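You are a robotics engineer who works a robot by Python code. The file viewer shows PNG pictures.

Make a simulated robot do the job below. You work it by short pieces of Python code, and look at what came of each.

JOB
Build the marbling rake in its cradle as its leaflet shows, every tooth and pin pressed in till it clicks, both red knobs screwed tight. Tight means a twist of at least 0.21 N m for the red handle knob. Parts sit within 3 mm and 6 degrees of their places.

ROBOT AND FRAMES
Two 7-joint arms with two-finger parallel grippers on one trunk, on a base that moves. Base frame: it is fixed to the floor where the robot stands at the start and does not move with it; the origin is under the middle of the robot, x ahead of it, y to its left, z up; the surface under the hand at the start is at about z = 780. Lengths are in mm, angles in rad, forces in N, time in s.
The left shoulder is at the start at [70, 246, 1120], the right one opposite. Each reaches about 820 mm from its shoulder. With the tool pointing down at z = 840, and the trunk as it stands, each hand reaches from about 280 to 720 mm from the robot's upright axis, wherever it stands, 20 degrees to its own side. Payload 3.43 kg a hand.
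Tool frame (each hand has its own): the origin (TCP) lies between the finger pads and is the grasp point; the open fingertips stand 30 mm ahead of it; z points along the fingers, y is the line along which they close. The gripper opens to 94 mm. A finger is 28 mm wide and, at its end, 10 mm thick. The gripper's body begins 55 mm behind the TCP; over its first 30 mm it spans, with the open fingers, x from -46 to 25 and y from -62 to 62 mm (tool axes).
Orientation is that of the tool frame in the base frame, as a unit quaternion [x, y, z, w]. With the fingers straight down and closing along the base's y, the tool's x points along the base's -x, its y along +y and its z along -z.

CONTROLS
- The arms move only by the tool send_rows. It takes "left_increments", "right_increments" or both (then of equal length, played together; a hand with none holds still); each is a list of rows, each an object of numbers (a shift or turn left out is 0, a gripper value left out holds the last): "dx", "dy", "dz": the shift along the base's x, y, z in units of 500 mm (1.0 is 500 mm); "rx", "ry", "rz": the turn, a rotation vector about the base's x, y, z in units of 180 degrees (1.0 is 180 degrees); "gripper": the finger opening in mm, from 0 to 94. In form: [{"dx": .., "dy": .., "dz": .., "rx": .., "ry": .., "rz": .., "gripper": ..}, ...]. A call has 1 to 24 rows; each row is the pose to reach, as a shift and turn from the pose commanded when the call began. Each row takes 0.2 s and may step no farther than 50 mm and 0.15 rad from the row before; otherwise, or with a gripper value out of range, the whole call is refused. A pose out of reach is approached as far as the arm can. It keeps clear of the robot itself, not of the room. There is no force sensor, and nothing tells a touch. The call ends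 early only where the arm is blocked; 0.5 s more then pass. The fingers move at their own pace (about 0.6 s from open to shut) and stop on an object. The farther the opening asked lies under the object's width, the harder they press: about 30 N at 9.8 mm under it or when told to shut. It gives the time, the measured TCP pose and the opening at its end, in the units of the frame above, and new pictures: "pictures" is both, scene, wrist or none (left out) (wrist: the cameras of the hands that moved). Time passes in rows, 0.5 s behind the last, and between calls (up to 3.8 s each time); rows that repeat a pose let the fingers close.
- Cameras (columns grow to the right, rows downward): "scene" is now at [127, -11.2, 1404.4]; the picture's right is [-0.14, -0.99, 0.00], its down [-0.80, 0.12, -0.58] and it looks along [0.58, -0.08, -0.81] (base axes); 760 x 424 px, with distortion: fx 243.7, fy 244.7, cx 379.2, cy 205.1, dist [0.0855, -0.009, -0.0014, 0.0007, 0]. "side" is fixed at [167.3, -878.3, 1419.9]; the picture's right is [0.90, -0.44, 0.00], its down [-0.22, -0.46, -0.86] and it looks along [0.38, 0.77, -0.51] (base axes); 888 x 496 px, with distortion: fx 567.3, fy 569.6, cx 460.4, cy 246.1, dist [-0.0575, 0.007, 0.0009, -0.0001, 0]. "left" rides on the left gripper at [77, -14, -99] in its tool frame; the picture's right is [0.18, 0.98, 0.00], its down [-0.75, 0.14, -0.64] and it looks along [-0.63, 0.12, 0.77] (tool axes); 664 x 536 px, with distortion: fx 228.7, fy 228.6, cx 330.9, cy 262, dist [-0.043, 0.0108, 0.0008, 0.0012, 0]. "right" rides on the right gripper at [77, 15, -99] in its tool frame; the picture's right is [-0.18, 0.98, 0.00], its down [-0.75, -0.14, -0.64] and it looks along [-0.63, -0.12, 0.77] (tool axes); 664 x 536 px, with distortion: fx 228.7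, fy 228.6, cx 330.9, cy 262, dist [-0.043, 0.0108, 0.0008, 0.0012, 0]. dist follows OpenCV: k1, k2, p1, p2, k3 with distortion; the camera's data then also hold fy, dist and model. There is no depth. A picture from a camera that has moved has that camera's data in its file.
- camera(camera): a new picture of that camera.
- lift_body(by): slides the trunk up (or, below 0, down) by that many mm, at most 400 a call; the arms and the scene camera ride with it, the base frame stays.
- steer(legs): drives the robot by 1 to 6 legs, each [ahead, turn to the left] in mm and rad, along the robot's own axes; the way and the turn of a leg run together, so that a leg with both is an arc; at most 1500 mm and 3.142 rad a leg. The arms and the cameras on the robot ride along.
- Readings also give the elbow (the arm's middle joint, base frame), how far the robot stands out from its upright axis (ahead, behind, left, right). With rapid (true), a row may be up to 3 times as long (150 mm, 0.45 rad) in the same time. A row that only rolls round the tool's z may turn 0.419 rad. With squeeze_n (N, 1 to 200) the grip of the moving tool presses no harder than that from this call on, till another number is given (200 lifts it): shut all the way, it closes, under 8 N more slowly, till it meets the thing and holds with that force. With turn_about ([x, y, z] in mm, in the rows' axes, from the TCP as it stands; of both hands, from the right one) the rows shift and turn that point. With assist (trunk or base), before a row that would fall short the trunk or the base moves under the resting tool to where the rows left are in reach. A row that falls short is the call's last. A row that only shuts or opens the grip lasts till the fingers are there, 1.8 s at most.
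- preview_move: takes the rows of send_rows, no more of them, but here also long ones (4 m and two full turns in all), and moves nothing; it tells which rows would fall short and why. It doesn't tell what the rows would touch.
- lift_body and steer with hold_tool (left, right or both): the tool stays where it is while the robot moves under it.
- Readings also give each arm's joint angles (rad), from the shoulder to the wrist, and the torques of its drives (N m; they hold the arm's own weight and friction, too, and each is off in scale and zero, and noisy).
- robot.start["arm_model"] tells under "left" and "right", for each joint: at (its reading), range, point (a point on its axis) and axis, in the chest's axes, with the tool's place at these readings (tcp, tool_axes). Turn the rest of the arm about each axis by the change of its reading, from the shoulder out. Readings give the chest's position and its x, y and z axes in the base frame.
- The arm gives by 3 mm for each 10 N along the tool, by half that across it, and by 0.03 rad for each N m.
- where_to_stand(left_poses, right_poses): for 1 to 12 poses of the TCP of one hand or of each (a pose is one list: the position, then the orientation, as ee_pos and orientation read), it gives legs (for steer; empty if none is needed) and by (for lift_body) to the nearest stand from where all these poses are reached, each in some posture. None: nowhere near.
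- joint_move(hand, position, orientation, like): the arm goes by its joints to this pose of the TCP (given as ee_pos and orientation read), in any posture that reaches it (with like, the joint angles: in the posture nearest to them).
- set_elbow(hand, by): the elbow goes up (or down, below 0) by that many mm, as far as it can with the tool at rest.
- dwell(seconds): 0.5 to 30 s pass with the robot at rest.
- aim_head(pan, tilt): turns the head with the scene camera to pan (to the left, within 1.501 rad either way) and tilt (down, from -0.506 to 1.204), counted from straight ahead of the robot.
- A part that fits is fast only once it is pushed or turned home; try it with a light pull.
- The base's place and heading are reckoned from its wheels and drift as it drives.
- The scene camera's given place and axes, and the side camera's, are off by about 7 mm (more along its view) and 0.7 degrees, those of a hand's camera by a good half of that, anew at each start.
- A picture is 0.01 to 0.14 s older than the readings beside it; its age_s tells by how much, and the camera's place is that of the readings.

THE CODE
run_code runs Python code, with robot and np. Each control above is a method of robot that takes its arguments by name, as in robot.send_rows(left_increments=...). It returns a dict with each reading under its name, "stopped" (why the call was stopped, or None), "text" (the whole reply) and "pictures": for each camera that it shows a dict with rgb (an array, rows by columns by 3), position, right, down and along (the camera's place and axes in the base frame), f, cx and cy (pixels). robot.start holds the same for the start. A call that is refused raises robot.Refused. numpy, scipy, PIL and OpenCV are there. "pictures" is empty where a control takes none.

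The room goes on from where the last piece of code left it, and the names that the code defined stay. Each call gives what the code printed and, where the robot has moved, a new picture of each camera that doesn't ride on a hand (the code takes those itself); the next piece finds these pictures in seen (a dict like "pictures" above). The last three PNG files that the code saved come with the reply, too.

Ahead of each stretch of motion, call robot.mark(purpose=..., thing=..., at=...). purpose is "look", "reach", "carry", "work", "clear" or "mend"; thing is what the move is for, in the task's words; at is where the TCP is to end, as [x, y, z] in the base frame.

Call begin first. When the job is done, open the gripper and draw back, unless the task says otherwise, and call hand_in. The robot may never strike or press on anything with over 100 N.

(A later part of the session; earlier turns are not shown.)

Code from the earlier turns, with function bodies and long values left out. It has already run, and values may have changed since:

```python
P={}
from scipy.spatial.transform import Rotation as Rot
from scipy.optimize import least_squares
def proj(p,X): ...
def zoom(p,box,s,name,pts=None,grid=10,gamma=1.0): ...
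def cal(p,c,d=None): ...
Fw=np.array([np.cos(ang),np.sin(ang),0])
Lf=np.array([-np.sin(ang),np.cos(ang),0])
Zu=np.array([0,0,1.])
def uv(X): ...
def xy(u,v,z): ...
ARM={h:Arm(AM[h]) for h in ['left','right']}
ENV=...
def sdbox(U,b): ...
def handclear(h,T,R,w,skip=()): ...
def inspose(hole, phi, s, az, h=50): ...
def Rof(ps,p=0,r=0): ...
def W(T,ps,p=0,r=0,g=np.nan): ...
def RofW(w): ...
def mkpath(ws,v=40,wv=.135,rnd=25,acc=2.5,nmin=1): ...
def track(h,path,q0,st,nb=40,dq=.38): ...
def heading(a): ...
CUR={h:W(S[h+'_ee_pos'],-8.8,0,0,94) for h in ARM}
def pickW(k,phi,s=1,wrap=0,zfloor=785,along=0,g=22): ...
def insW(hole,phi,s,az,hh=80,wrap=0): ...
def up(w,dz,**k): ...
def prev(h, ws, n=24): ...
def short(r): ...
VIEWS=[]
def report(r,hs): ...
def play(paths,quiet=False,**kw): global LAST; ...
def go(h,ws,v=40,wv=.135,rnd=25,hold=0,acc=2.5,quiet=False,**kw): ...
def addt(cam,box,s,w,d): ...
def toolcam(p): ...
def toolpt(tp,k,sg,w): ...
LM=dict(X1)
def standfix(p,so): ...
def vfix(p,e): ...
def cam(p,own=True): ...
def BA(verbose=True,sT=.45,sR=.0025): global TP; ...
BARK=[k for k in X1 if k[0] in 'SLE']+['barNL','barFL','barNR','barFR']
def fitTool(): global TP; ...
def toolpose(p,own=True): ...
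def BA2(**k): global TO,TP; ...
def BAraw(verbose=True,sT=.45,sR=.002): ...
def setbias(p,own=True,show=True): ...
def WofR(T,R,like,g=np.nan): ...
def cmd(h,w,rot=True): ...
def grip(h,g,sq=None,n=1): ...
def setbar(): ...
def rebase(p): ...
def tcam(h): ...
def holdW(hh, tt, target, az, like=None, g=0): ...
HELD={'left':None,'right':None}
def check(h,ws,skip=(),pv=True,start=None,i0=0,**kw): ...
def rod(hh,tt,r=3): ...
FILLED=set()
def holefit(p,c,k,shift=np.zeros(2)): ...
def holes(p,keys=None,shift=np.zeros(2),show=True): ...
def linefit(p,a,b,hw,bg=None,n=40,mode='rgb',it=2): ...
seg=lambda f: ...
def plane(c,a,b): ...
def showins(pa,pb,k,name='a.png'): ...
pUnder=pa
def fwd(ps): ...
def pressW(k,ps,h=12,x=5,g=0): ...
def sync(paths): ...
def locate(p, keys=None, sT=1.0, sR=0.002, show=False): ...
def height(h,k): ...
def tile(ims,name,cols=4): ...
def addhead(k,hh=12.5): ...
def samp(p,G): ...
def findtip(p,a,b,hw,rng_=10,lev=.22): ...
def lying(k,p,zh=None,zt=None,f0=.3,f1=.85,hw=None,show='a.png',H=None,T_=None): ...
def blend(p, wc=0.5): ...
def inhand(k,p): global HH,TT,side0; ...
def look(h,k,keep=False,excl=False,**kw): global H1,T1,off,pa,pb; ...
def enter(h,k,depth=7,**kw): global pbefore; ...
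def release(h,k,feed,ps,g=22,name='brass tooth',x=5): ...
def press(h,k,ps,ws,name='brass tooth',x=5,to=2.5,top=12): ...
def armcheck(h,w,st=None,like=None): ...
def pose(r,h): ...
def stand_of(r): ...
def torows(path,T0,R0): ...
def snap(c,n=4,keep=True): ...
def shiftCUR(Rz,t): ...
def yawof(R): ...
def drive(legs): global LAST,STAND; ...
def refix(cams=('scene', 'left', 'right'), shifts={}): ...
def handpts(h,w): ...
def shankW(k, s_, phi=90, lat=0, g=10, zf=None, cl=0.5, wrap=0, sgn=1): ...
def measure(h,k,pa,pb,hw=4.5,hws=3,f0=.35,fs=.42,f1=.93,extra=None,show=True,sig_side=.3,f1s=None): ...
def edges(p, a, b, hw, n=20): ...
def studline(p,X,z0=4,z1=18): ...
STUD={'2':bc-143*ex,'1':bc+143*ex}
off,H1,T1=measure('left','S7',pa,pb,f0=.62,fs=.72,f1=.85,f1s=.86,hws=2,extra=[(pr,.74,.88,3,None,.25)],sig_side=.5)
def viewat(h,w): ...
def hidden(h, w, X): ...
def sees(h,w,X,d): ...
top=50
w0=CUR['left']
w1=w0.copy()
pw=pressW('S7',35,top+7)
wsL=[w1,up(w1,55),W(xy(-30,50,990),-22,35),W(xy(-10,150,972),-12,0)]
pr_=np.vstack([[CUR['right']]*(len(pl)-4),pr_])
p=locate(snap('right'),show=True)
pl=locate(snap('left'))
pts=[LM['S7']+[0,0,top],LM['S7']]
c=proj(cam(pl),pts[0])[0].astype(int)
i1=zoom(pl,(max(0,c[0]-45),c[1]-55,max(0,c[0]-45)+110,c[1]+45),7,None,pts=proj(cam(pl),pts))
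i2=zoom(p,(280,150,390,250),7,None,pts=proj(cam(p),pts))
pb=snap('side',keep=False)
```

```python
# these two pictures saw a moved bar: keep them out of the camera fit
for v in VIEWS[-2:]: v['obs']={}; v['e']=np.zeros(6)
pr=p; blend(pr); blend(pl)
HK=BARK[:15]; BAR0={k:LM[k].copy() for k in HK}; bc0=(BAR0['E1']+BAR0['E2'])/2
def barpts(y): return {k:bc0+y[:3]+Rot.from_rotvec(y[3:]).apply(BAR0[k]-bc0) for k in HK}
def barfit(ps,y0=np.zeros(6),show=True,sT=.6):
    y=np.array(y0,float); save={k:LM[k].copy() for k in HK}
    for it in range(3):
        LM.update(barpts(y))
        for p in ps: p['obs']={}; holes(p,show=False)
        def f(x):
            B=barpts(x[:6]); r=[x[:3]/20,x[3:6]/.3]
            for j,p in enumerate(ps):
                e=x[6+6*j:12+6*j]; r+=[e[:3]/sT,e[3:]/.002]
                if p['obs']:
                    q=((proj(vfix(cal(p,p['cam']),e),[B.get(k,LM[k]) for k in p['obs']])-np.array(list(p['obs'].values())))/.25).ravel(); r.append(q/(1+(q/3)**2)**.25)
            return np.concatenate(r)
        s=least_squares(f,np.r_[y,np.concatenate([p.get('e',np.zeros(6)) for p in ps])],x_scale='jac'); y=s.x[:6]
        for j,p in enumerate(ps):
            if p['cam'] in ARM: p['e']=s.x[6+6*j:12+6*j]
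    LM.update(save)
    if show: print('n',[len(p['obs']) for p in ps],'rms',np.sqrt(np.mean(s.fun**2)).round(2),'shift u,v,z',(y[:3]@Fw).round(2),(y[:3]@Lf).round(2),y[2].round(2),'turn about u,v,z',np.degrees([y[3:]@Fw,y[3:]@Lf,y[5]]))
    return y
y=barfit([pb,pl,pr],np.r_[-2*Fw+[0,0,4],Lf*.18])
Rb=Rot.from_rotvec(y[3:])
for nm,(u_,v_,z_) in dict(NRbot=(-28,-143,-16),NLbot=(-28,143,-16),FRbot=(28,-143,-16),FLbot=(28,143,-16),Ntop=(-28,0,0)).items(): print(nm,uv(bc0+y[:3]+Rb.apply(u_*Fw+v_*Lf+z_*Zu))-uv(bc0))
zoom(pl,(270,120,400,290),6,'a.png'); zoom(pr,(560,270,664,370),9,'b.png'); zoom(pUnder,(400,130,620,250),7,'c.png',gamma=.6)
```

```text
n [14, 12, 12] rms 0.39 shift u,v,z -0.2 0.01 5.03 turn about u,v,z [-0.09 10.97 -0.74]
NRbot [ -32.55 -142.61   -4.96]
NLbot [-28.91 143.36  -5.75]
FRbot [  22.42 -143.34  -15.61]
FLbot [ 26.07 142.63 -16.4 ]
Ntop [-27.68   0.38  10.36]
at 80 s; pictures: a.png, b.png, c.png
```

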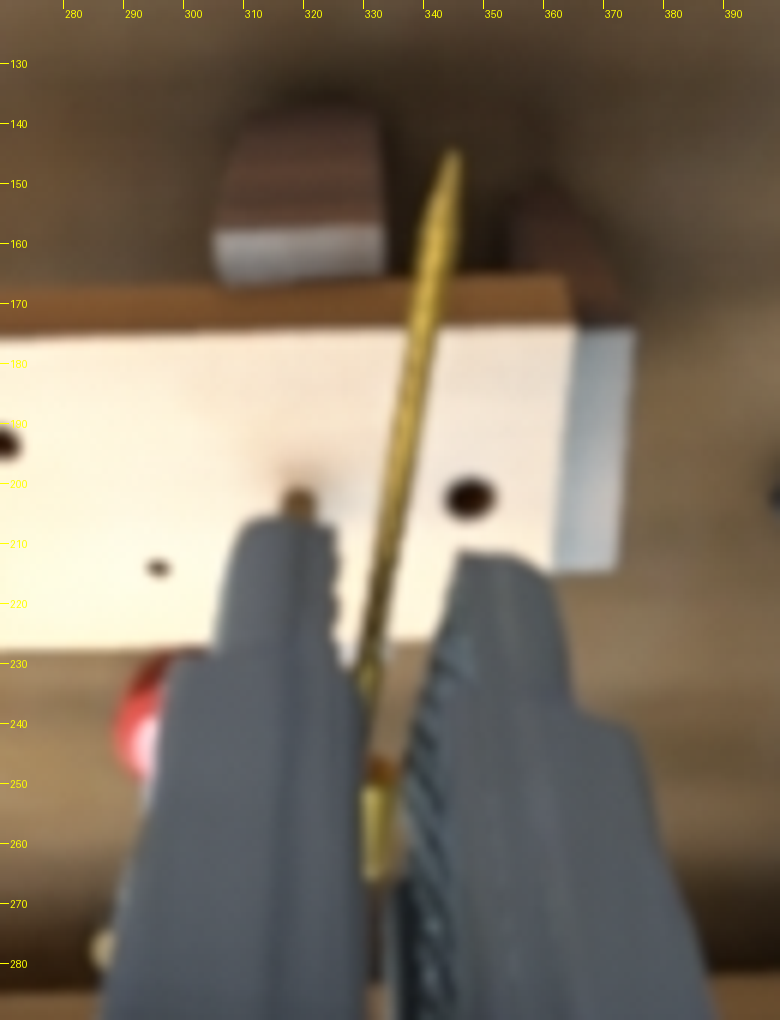

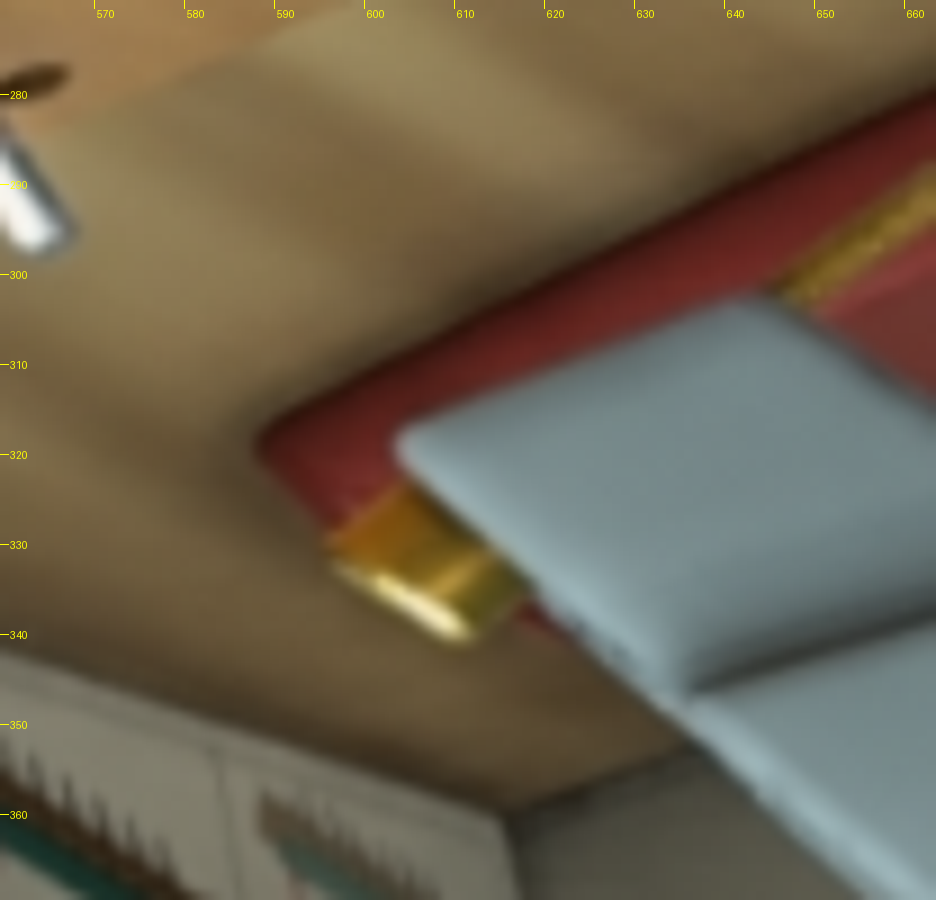

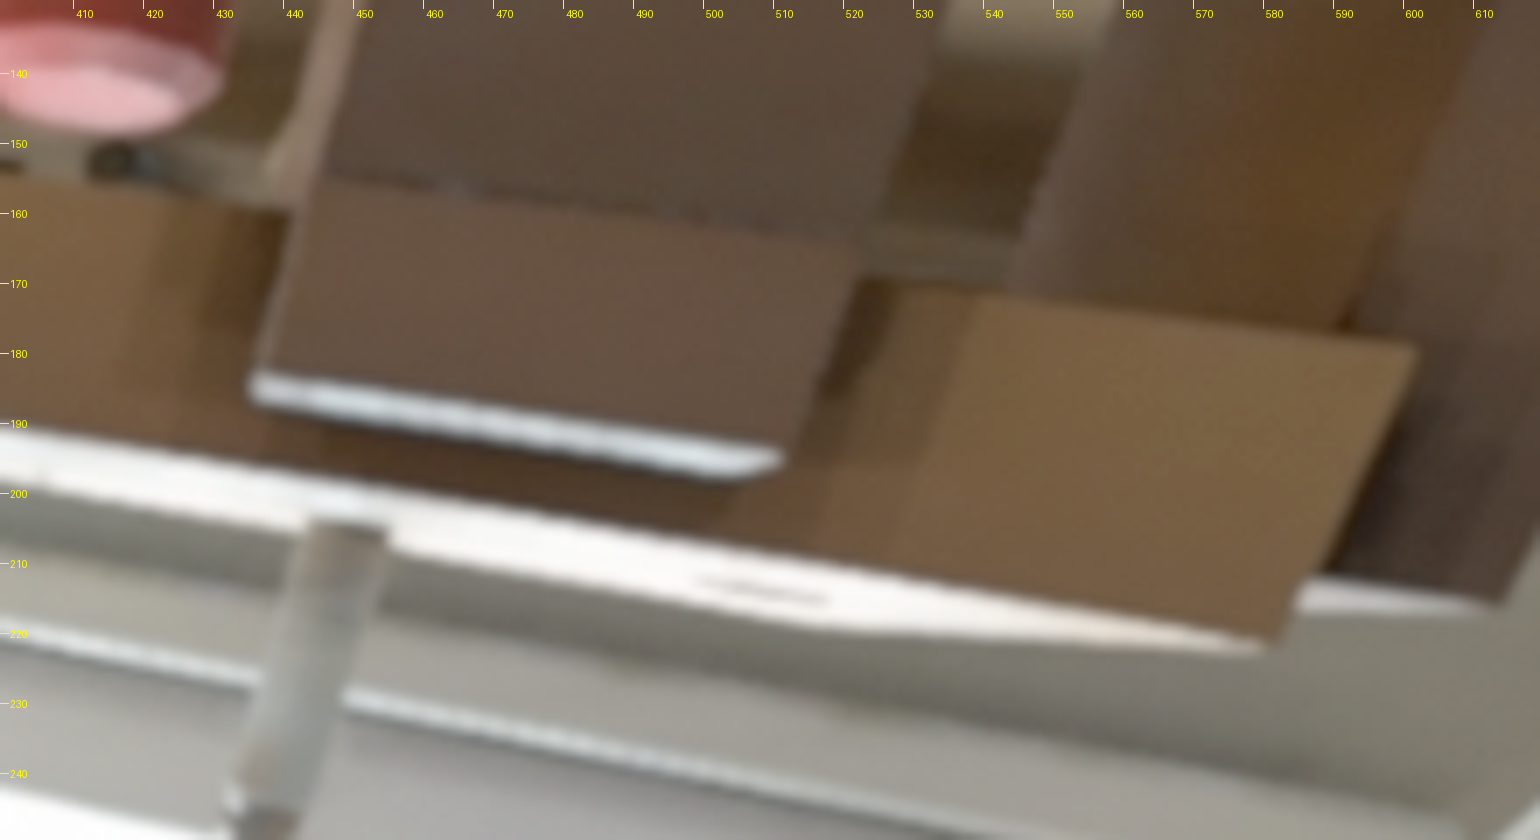

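```python
cu=uv(bc0); g=W(xy(cu[0]+.3,cu[1]-98,cu[2]-12+30),90,0,0,78); c=cmd('right',g,rot=False); c[:3]=g[:3]
ws=[W(xy(cu[0]+2,cu[1]-104,962),85,0,0,78),up(c,32),c]
check('right',ws,skip=('bar',)); print(handclear('right',c[:3],RofW(c),78))
robot.mark(purpose='mend',thing='bar: back into its cradle',at=c[:3].tolist())
go('right',ws,v=25)
p=blend(snap('right',keep=False)); pb=snap('side',keep=False); y=barfit([pb,p],y); setbias(p)
zoom(p,(100,40,600,320),3,'a.png',grid=20)
```

```text
11 rows; fingers 16.2 cr2 @9; body 44.4 stud2 @10 OK
((np.float64(10.8), 'bar'), (np.float64(44.4), 'stud2'))
t=83.3 right T=[ 458.82 -265.3   891.7 ] err=[-0.2  -0.09  2.33] rot=[0.06 0.25 0.01] w=78.1 q=[ 1.79  0.7   1.2   1.75 -0.97 -1.58 -0.49] elb=[-281. -268. 1163.] chest=1119.9 
n [9, 6] rms 0.49 shift u,v,z -0.19 -0.15 5.31 turn about u,v,z [-0.11 10.75 -0.92]
bias [-0.81  0.89  1.85] [0.11 0.2  0.23] true-reading [-0.61  0.98 -0.47]
at 83 s; pictures: scene, side, a.png
```

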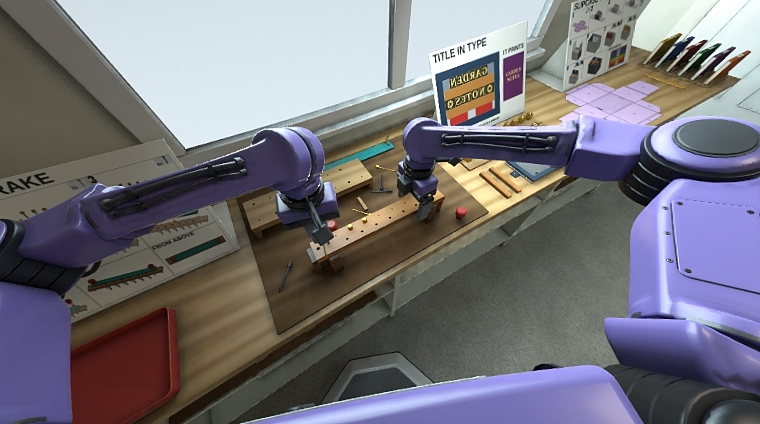

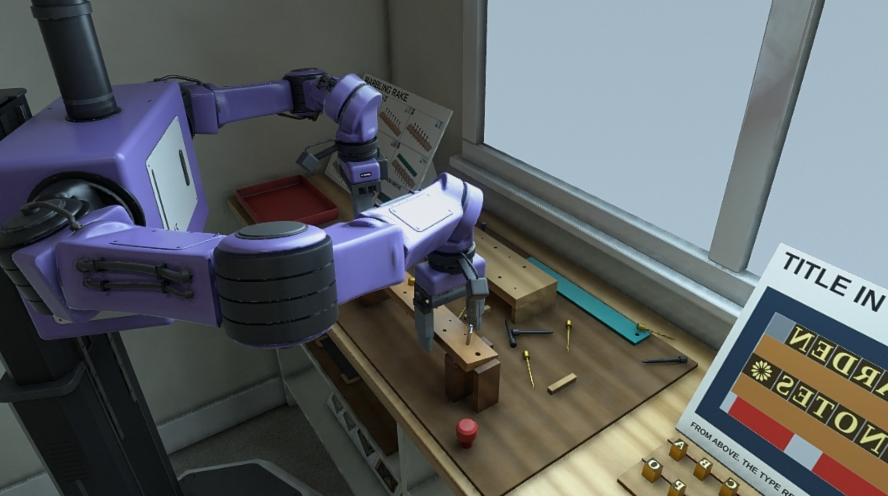

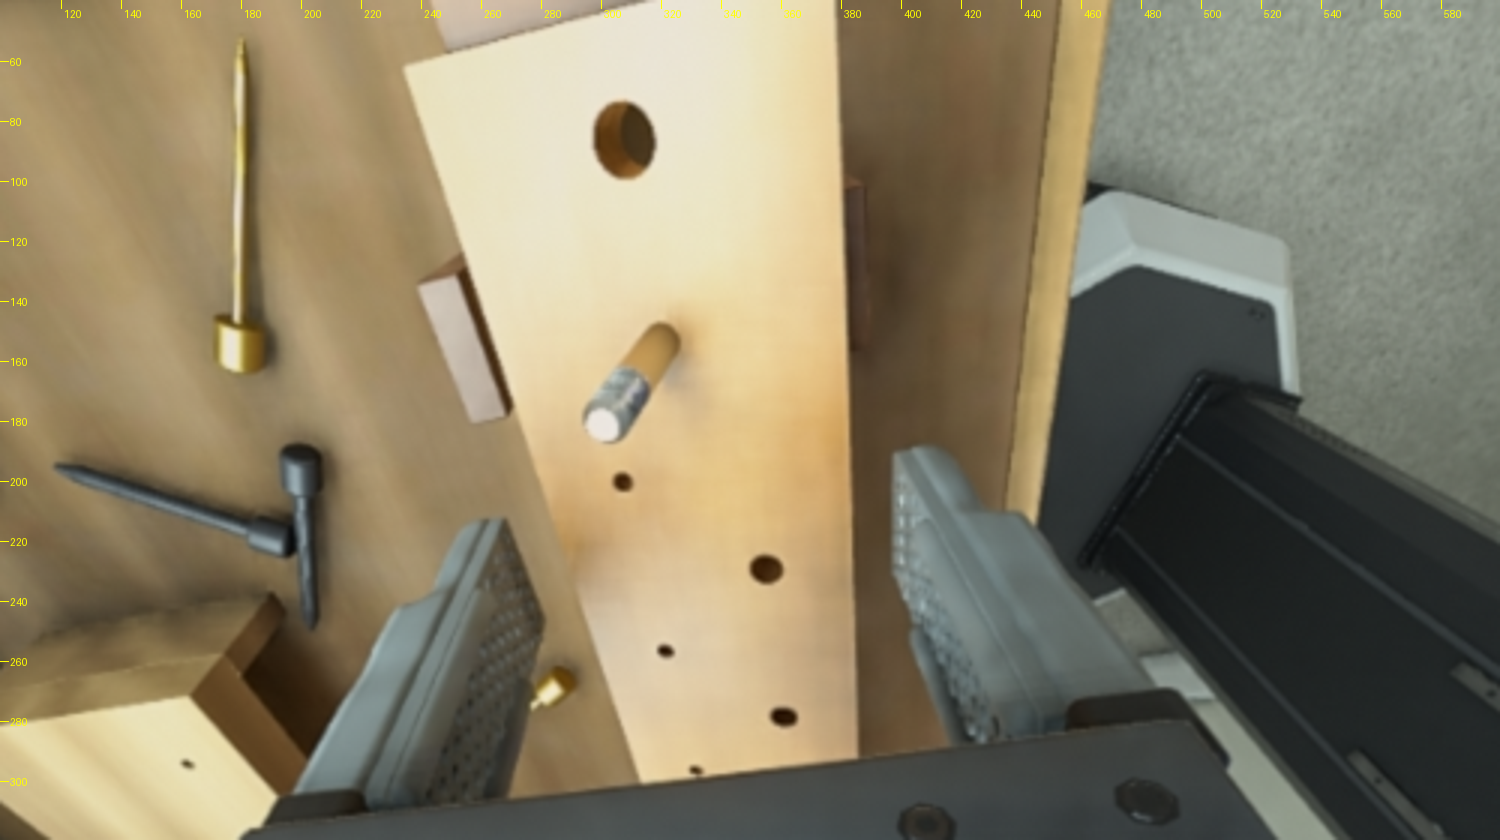

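```python
w=CUR['right'].copy(); w[:3]+=Fw*.9; w[6]=66; w2=up(w,0,g=0)
play({'right':np.array([w,w]+[w2]*5)},squeeze_n=8)
p=blend(snap('right',keep=False)); pb=snap('side',keep=False); y1=barfit([pb,p],y*[1,1,1,1,1,0]); y2=barfit([pb,p],np.zeros(6))
tile([zoom(p,(200,40,460,320),3,None,grid=20),zoom(pb,(420,290,520,400),7.6,None,gamma=.7)],'a.png')
```

```text
t=86.1 right T=[ 459.22 -265.    891.2 ] err=[-0.69  0.07  1.83] rot=[-0.02  0.32  0.01] w=57.5 q=[ 1.79  0.7   1.2   1.74 -0.97 -1.58 -0.49] elb=[-277. -265. 1160.] chest=1119.9 
n [9, 6] rms 0.42 shift u,v,z 1.33 -0.13 4.69 turn about u,v,z [-0.18 10.31 -0.41]
n [9, 6] rms 0.42 shift u,v,z 1.33 -0.13 4.69 turn about u,v,z [-0.18 10.31 -0.41]
at 86 s; pictures: scene, side, a.png
```

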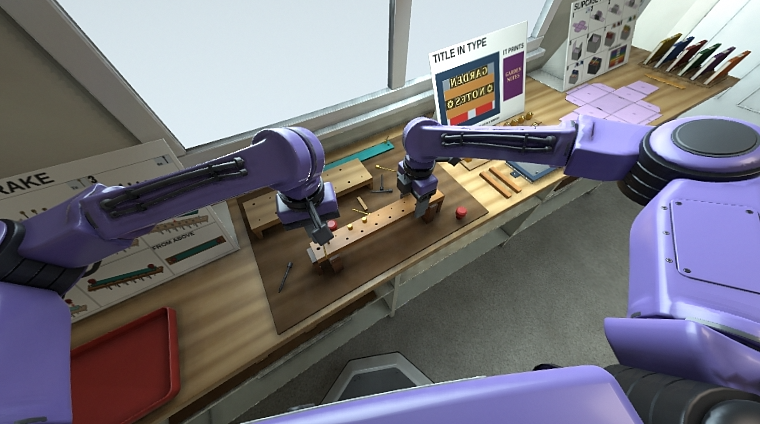

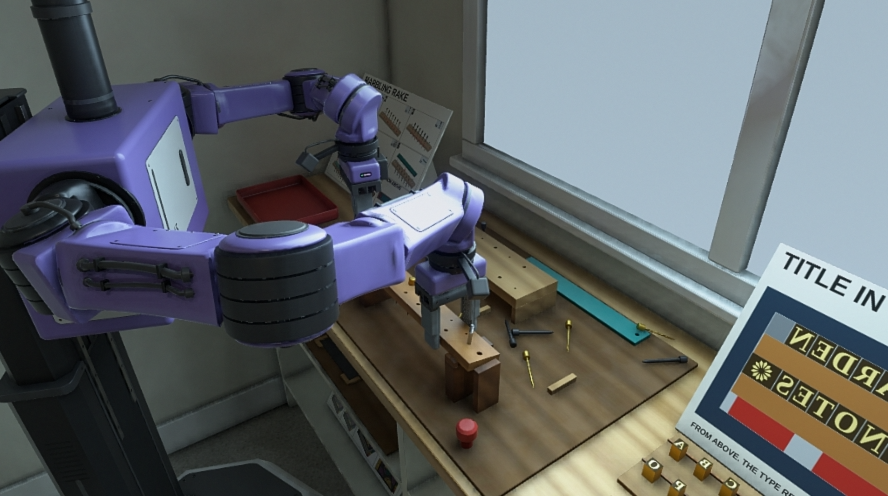

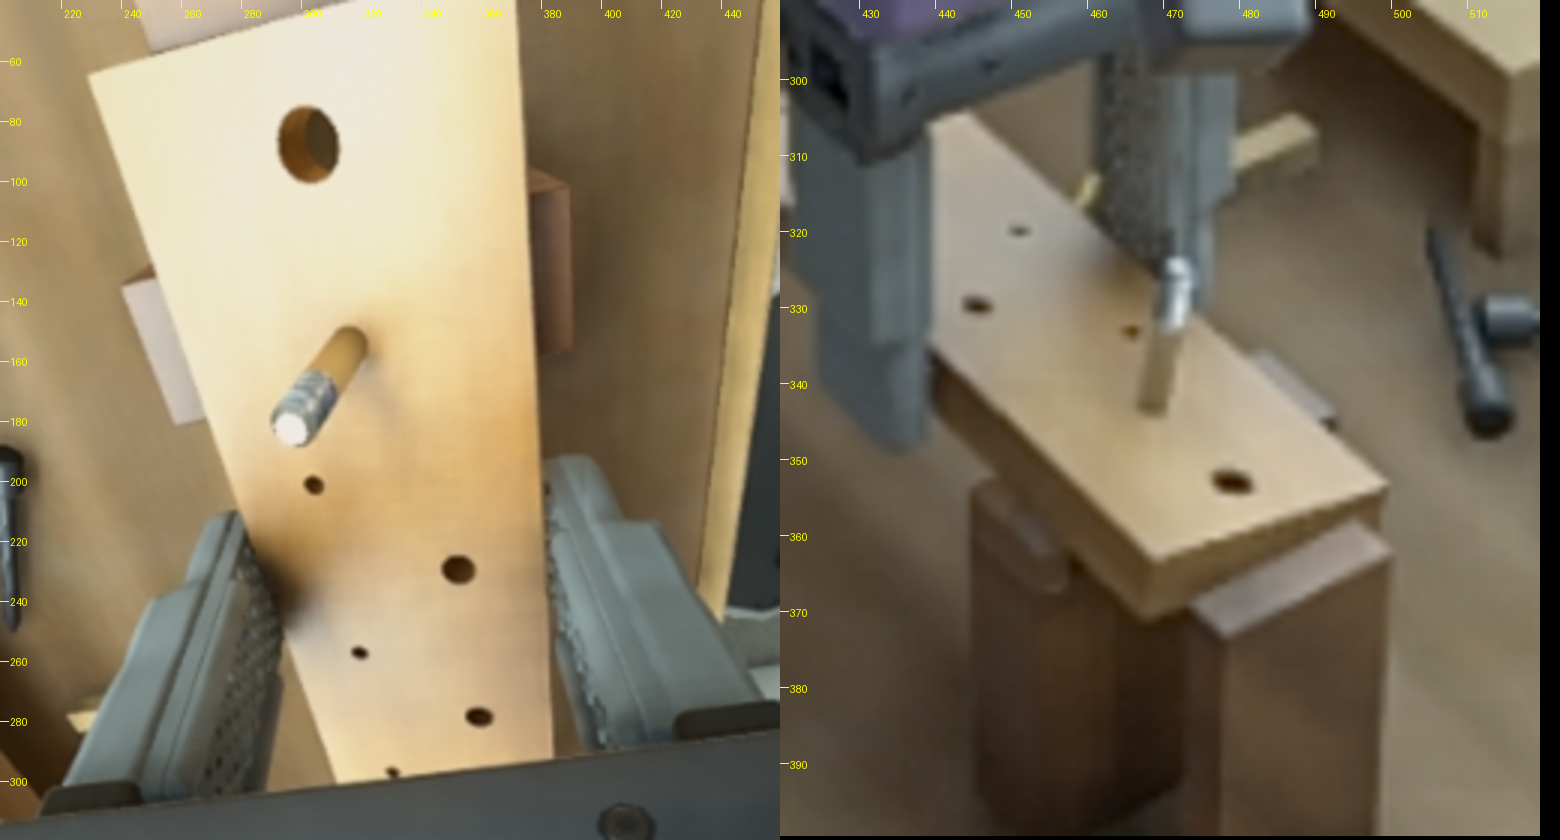

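```python
w0=CUR['right'].copy(); w1=w0.copy(); w1[:3]+=Fw*1.8
piv=bc0+Fw*2.5-Lf*98+[0,0,4.7]; Rr=Rot.from_rotvec(-Lf*np.radians(7)).as_matrix()
w2=WofR(piv+Rr@(w1[:3]-piv)+[0,0,-1.5]-Fw*1.0,Rr@RofW(w1),w1,0); print(w1,w2)
play({'right':np.vstack([[w1,w1],np.linspace(w1,w2,4)[1:],[w2]])})
grip('right',72)
p=blend(snap('right',keep=False)); pb=snap('side',keep=False); y=barfit([pb,p,blend(snap('left',keep=False))])
tile([zoom(p,(200,40,460,320),3,None,grid=20),zoom(pb,(420,290,520,400),7.6,None,gamma=.7)],'a.png')
```

```text
[ 461.69 -264.8   889.37   90.      0.      0.      0.  ] [ 459.09 -265.2   887.84   90.     -0.     -7.      0.  ]
t=87.6 right T=[ 457.92 -265.    888.7 ] err=[-1.18  0.2   0.86] rot=[-0.02  0.41  0.18] w=57.5 q=[ 1.79  0.77  1.2   1.84 -1.13 -1.46 -0.48] elb=[-295. -275. 1158.] chest=1119.9 
t=88.3 right T=[ 458.72 -266.3   890.1 ] err=[-0.38 -1.1   2.26] rot=[0.08 0.34 0.03] w=72.5 q=[ 1.79  0.77  1.2   1.84 -1.13 -1.46 -0.47] elb=[-295. -275. 1158.] chest=1119.9 
n [10, 7, 12] rms 0.48 shift u,v,z -0.15 -0.35 0.38 turn about u,v,z [-0.05 -0.07  0.03]
at 88 s; pictures: scene, side, a.png
```

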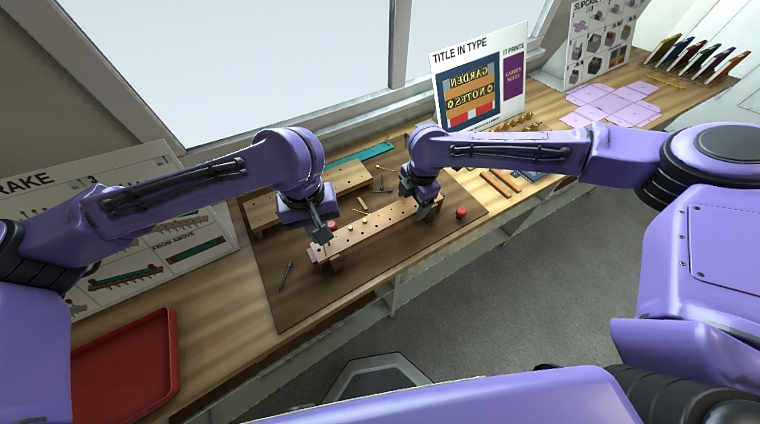

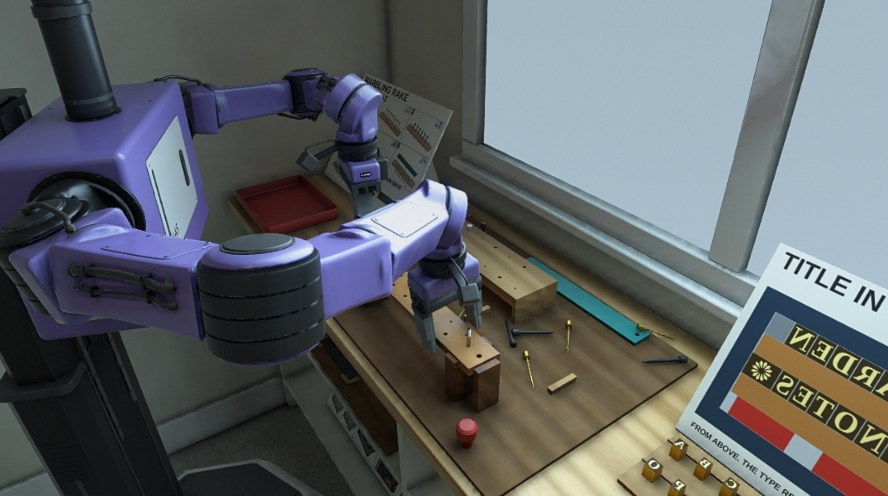

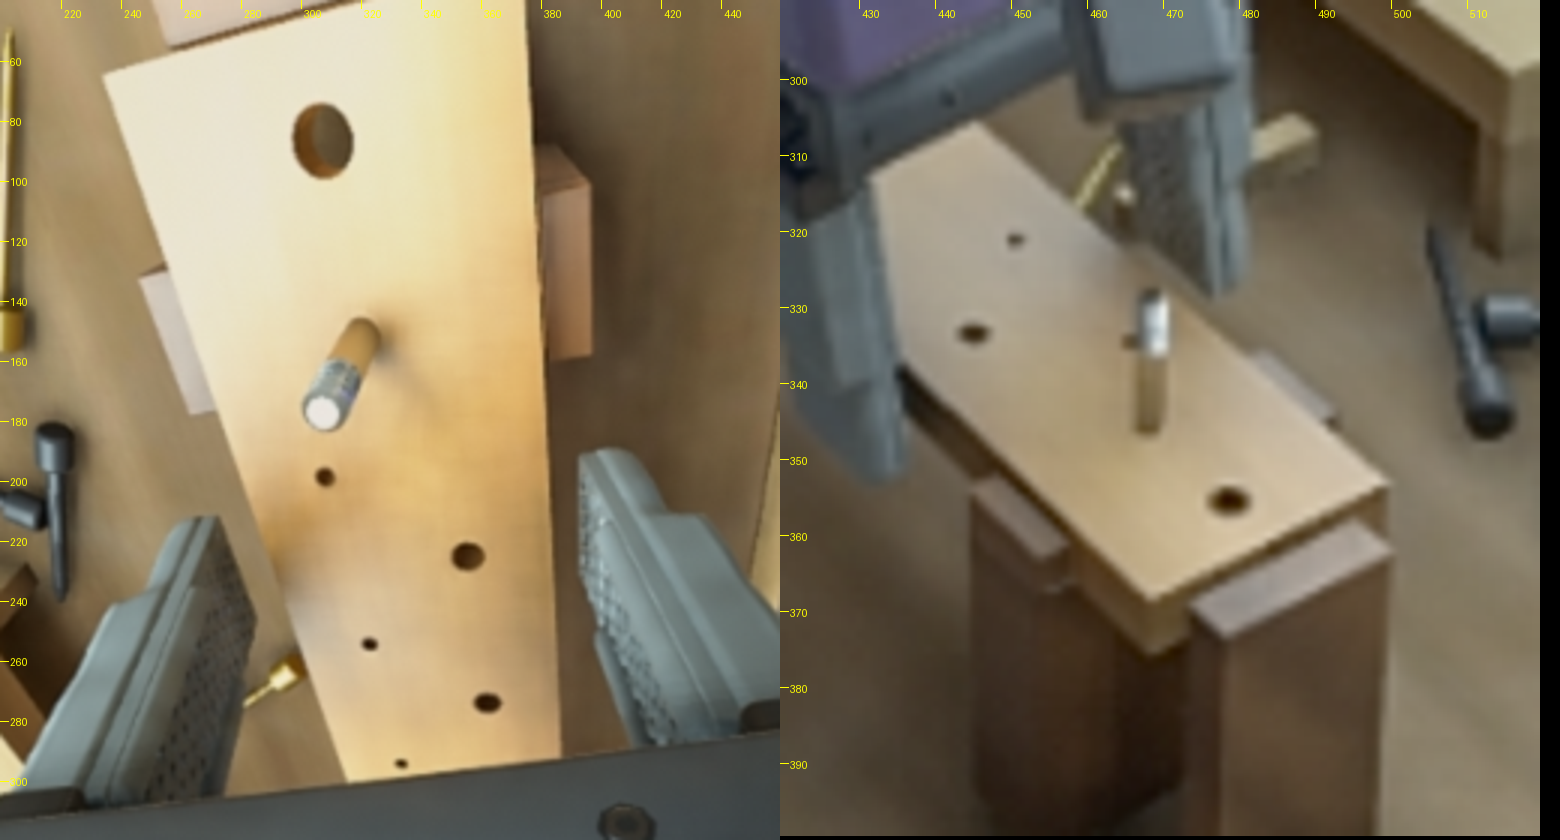

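```python
def movebar(y):
    global BAR0,bc0
    B=barpts(y)
    for v in VIEWS:
        c=cam(v)
        for k in HK:
            if k in v['obs']: v['obs'][k]=v['obs'][k]+proj(c,B[k])[0]-proj(c,LM[k])[0]
    for i in '12': STUD[i]=bc0+y[:3]+Rot.from_rotvec(y[3:]).apply(STUD[i]-bc0)
    LM.update(B); BAR0={k:LM[k].copy() for k in HK}; bc0=(BAR0['E1']+BAR0['E2'])/2
yy=np.r_[y[:2],0,0,0,y[5]]; movebar(yy); FILLED.discard('S7')
T,R=toolpose(pl); cl,cr=cam(pl),cam(pr)
Lr=linefit(pr,(649,301.5),(660,292.5),4.5); print(Lr)
def f(x):
    H=np.array([x[0],0,x[1]]); a=np.array([np.sin(x[2]),0,np.cos(x[2])]); Tt=H+68.3*a
    n,d=plane(cr,Lr[0],Lr[1])
    return np.r_[(proj(cl,T+R@Tt)[0,1]-144.3)/.7,(proj(cr,T+R@(H-6*a))[0]-[604,335.5])/1.5,[(n@(T+R@(H+s*a))-d)/.5 for s in(36,50)]]
s=least_squares(f,[-17,25,1.5]); print(s.x[:2],np.degrees(s.x[2]),s.fun)
HH=np.array([s.x[0],0,s.x[1]]); TT=HH+68.3*np.array([np.sin(s.x[2]),0,np.cos(s.x[2])]); HELD['left']=rod(HH,TT); print(HH,TT)
wr=[up(CUR['right'],65),W(xy(90,-260,990),75,0,0,26)]; check('right',wr,skip=('bar',),i0=1)
print(sees('right',wr[-1],LM['S7']+[0,0,15],fwd(-25)))
iw=holdW(HH,TT,LM['S7']+[0,0,42],-25,g=10); print(iw)
for via in [W(xy(0,40,1005),-25,40),W(xy(20,0,1005),-35,40),W(xy(20,-40,1005),-25,25)]:
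    ws=[via,up(iw,15),iw]; check('left',ws)
```

```text
(array([649.19, 301.73]), array([660.03, 292.54]), 0.12370075433391219, 5.9820763894971805)
[-17.33  23.55] 72.44673751219929 [-0.09  0.07  0.54 -0.71  0.52]
[-17.33   0.    23.55] [47.79  0.   44.15]
9 rows; fingers 23.1 cr2 @1; body 71.9 stud2 @1 OK
(array([442., 258.]), np.float64(6.3), np.float64(1.36))
[ 447.95 -277.91  972.29  -25.     72.45    0.     10.  ]
13 rows; fingers 40.0 stud1 @0; body 94.8 bar @12 held [38, 39, 42, 49, 58, 58, 57, 59, 61, 59, 43, 28, 23] row 9, 10, 11 (row 9: the arm would meet the other arm; short by 8.0 mm and 0.035 rad; the last pose is in reach with the tru
14 rows; fingers 39.9 stud1 @0; body 94.8 bar @13 held [37, 38, 41, 51, 53, 52, 55, 65, 63, 60, 58, 39, 27, 23] row 8, 9, 10, 11 (row 8: the arm would meet the other arm; short by 14.0 mm and 0.07 rad; the last pose is in reach with the 
14 rows; fingers 40.2 stud1 @0; body 94.8 bar @13 held [37, 41, 59, 61, 62, 72, 69, 64, 60, 58, 47, 36, 26, 23] row 5, 6, 7, 8, 9, 10, 11, 12 (row 5: the arm would meet the other arm; short by 21.0 mm and 0.052 rad; the last pose is in r
at 88 s; pictures: scene, side
```

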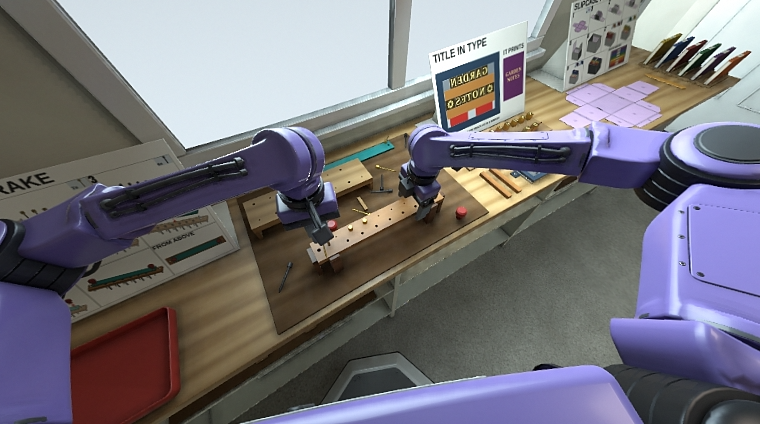

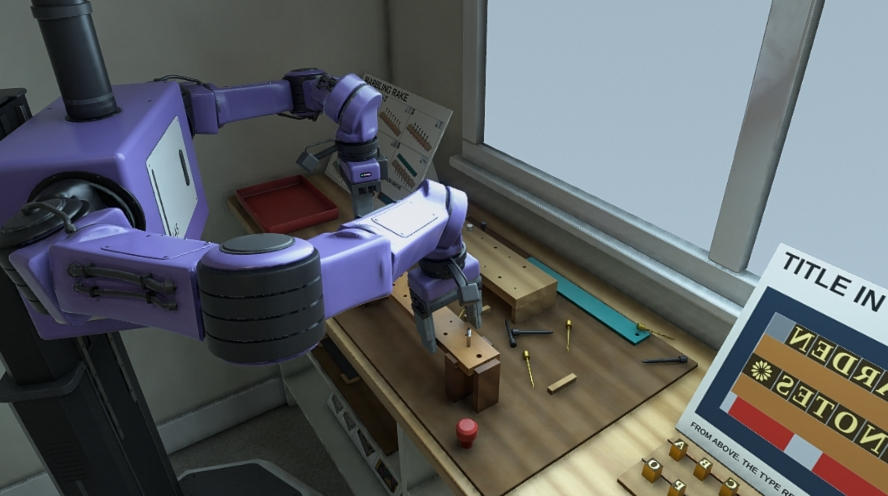

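```python
wr=[up(CUR['right'],62),W(xy(100,-235,975),85,0,0,26)]; check('right',wr,skip=('bar',),i0=1)
print(sees('right',wr[-1],LM['S7']+[0,0,15],fwd(-25)))
robot.mark(purpose='clear',thing='bar',at=wr[-1][:3].tolist())
go('right',wr,rnd=15)
side0=snap('side',keep=False)
iw=holdW(HH,TT,LM['S7']+[0,0,10],-25,g=10); ws=[W(xy(0,30,1000),-28,42),up(iw,48),iw]; check('left',ws)
r=short(prev('left',ws+[up(iw,-30)])); print(r)
if r=='OK':
    robot.mark(purpose='mend',thing='brass tooth: back into the last hole',at=up(iw,-30)[:3].tolist())
    go('left',ws,hold=1,v=32,wv=.11)
    pa=locate(snap('left',keep=False),show=True); setbias(pa); pr=locate(snap('right',keep=False),show=True); pb=snap('side',keep=False)
    T,R=toolpose(pa); pts=[T+R@HH,T+R@(HH+.6*(TT-HH)),T+R@TT,LM['S7']]
    zoom(pa,(240,80,420,280),5,'a.png',pts=proj(cam(pa),pts))
    c=proj(cam(pr),pts[2])[0].astype(int); i1=zoom(pr,(c[0]-45,c[1]-30,c[0]+65,c[1]+70),7,None,pts=proj(cam(pr),pts))
    c=proj(cam(pb),pts[2])[0].astype(int); i2=zoom(pb,(c[0]-25,c[1]-45,c[0]+25,c[1]+15),12,None,pts=proj(cam(pb),pts),gamma=.7); tile([i1,i2],'b.png')
```

```text
9 rows; fingers 19.7 stud2 @3; body 69.5 stud2 @1 OK
(array([435., 262.]), np.float64(5.3), np.float64(1.45))
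t=90.9 right T=[ 576.48 -382.14  977.3 ] err=[ 0.71 -0.2   2.3 ] rot=[0.24 0.09 0.14] w=54.3 q=[ 1.79  0.51  1.29  0.99 -0.72 -1.86 -0.83] elb=[-235. -227. 1173.] chest=1120.4 
14 rows; fingers 15.6 stud2 @13; body 64.6 bar @13 held [37, 38, 41, 47, 54, 53, 52, 55, 59, 58, 46, 23, 18, 10] OK
OK
t=95.4 left T=[ 446.69 -278.28  939.5 ] err=[-1.26 -0.37 -0.79] rot=[ 0.07 -0.31 -0.22] w=10.9 q=[ 1.37 -0.17  1.36  1.54 -2.36 -1.99  2.43] elb=[ -25.  258. 1063.] chest=1122.9 
{'S4': [1.8, -1.5], 'S5': [1.8, -1.5], 'S6': [2.1, -1.3], 'S7': [2.4, -1.3], 'L4': [2.5, -1.7], 'L5': [2.9, -1.4], 'L6': [3.4, -1.2], 'E2': [3.0, -1.0]}
bias [-1.97 -0.82  0.15] [ 0.05 -0.31 -0.16] true-reading [-0.71 -0.46  0.94]
{'S6': [-1.4, 2.0], 'S7': [-1.7, 2.3], 'L6': [-1.5, 2.2], 'E2': [-1.5, 2.5]}
at 95 s; pictures: scene, side, a.png, b.png
```

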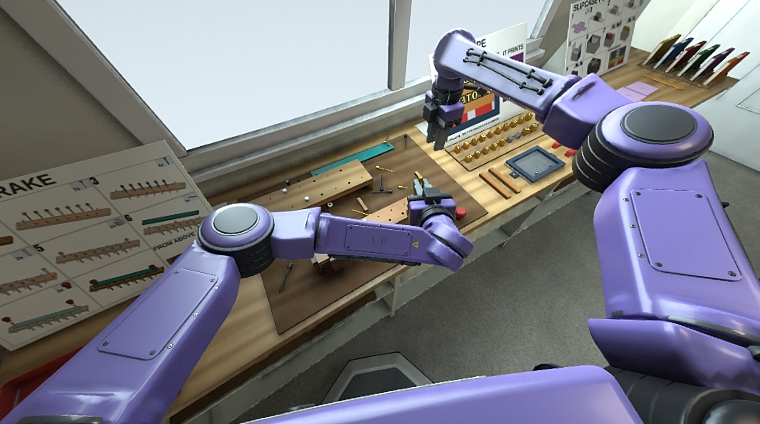

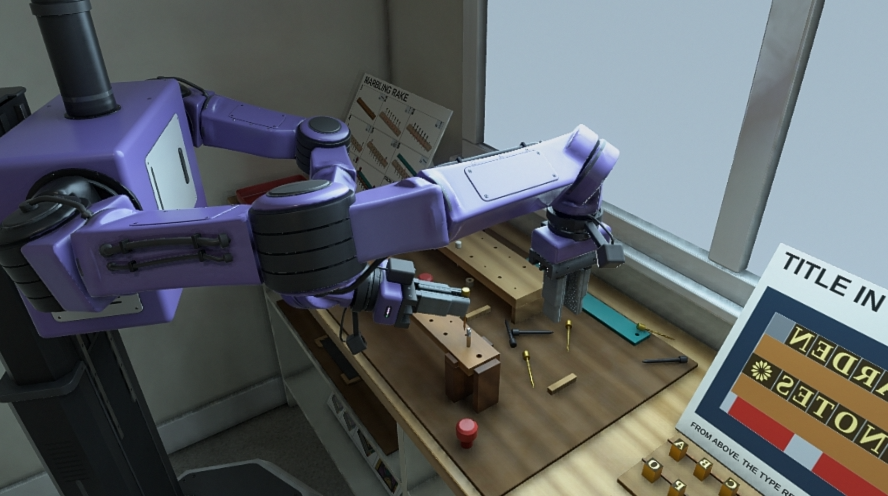

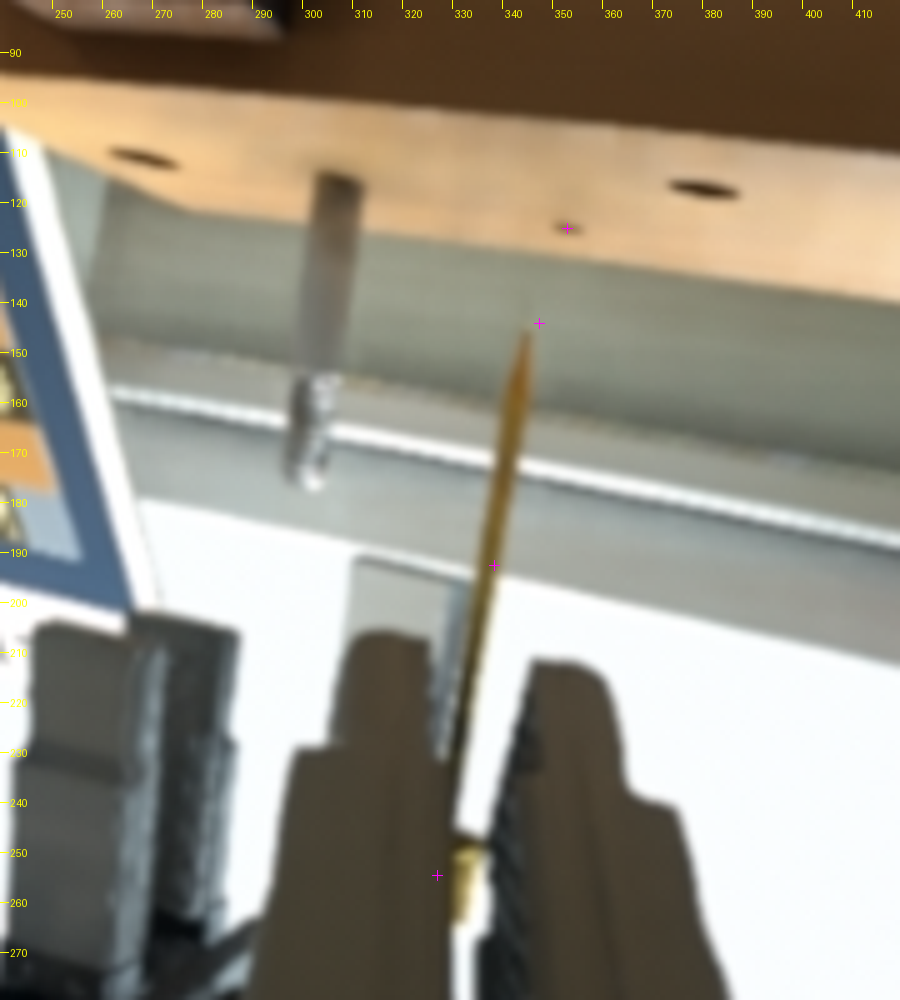

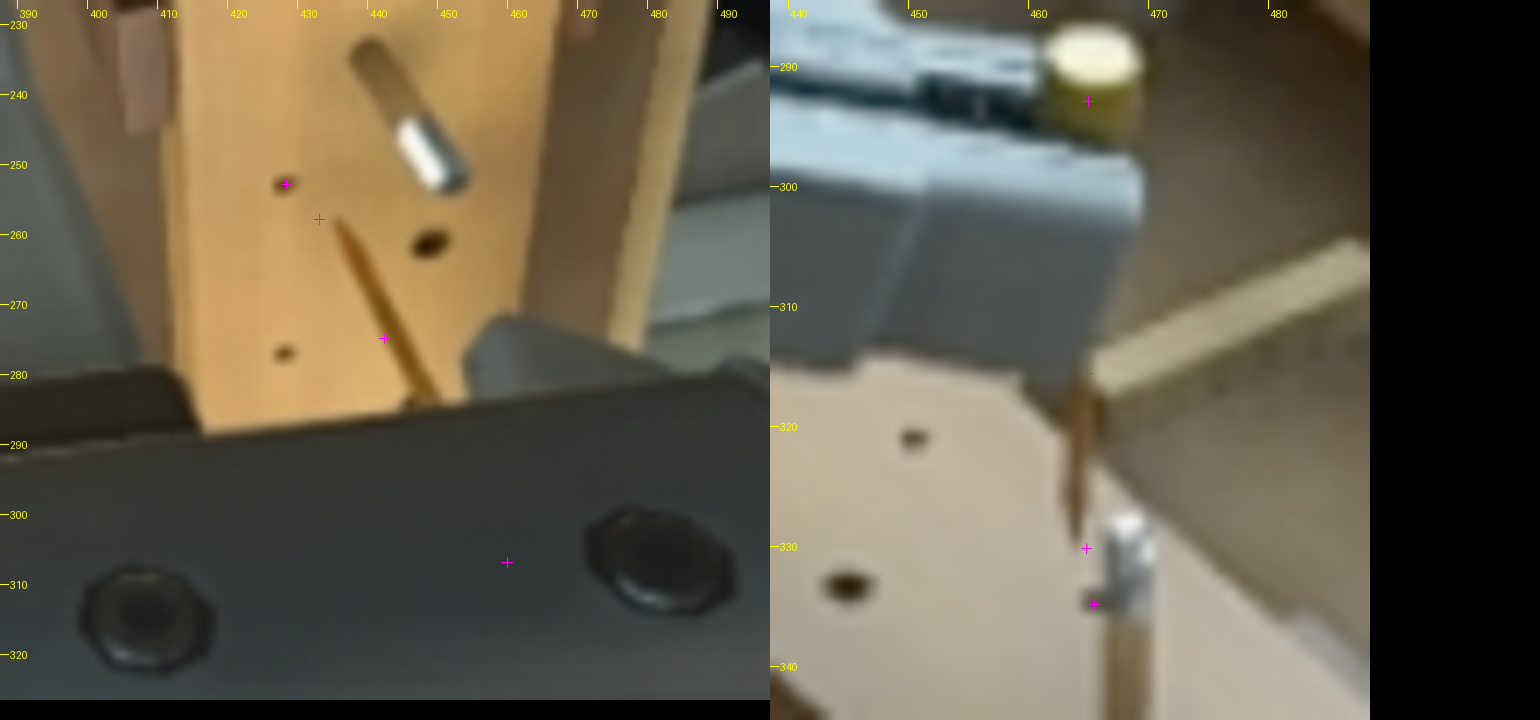

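```python
def refit(pa):
    global HH,TT
    T,R=toolpose(pa); HH,TT=R.T@(H1-T),R.T@(T1-T); HELD[pa['cam']]=rod(HH,TT)
kw=dict(f0=.6,f1=.9,fs=.72,f1s=.9,hws=2.5,sig_side=.4)
for it in range(3):
    off,H1,T1=measure('left','S7',pa,pb,extra=[(pr,.58,.9,4,None,.3)],show=it==2,**kw); refit(pa)
print(HH,TT)
c=CUR['left'].copy(); c[:3]+=np.array([0,0,3])-off
go('left',[up(c,4),c],v=8,acc=1,hold=1)
pa=locate(snap('left',keep=False)); setbias(pa); pr=locate(snap('right',keep=False)); pb=snap('side',keep=False)
kw.update(f1s=.85); off,H1,T1=measure('left','S7',pa,pb,extra=[(pr,.55,.88,4,None,.3)],**kw); showins(pa,pb,'S7')
c=proj(cam(pr),T1)[0].astype(int); zoom(pr,(c[0]-25,c[1]-20,c[0]+40,c[1]+40),10,'b.png',pts=[pr['line'][0],pr['line'][1]])
```

```text
left shift px [-0.13 -0.02] [-0.1  -0.02] fit 0.06 width 4.8 hole res [-0.17 -0.22]
side shift px [0.03 0.  ] [0.17 0.  ] fit 0.05 width 2.3 hole res [0. 0.]
right shift px [-0.26  0.13] [ 0. -0.] fit 0.02 width 3.2 hole res [-0.18  0.13]
tip shift [-0.01 -0.01] head shift [0.05 0.05] sd [0.24 0.34] tip-hole [-3.97 -1.49 10.29] lean deg [-0.98 -0.44]
[-17.12  -0.27  22.86] [48.39 -1.26 42.21]
t=96.4 left T=[ 450.   -275.59  933.5 ] err=[-1.92  0.84  0.5 ] rot=[ 0.09 -0.15 -0.22] w=10.9 q=[ 1.37 -0.16  1.35  1.53 -2.37 -1.97  2.43] elb=[ -28.  262. 1061.] chest=1122.9 
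bias [-1.3  -0.69 -0.26] [ 0.05 -0.19 -0.19] true-reading [ 0.62 -1.53 -0.76]
left shift px [-0.05 -0.01] [-0.19 -0.03] fit 0.04 width 4.8 hole res [-0.33 -0.29]
side shift px [0.04 0.  ] [0.16 0.  ] fit 0.08 width 1.9 hole res [0. 0.]
right shift px [-0.23  0.11] [-0.11  0.06] fit 0.03 width 3.2 hole res [0.06 0.38]
tip shift [0.11 0.07] head shift [0.09 0.15] sd [0.24 0.35] tip-hole [0.64 0.2  2.53] lean deg [-1.08 -0.51]
at 96 s; pictures: scene, side, a.png, b.png
```

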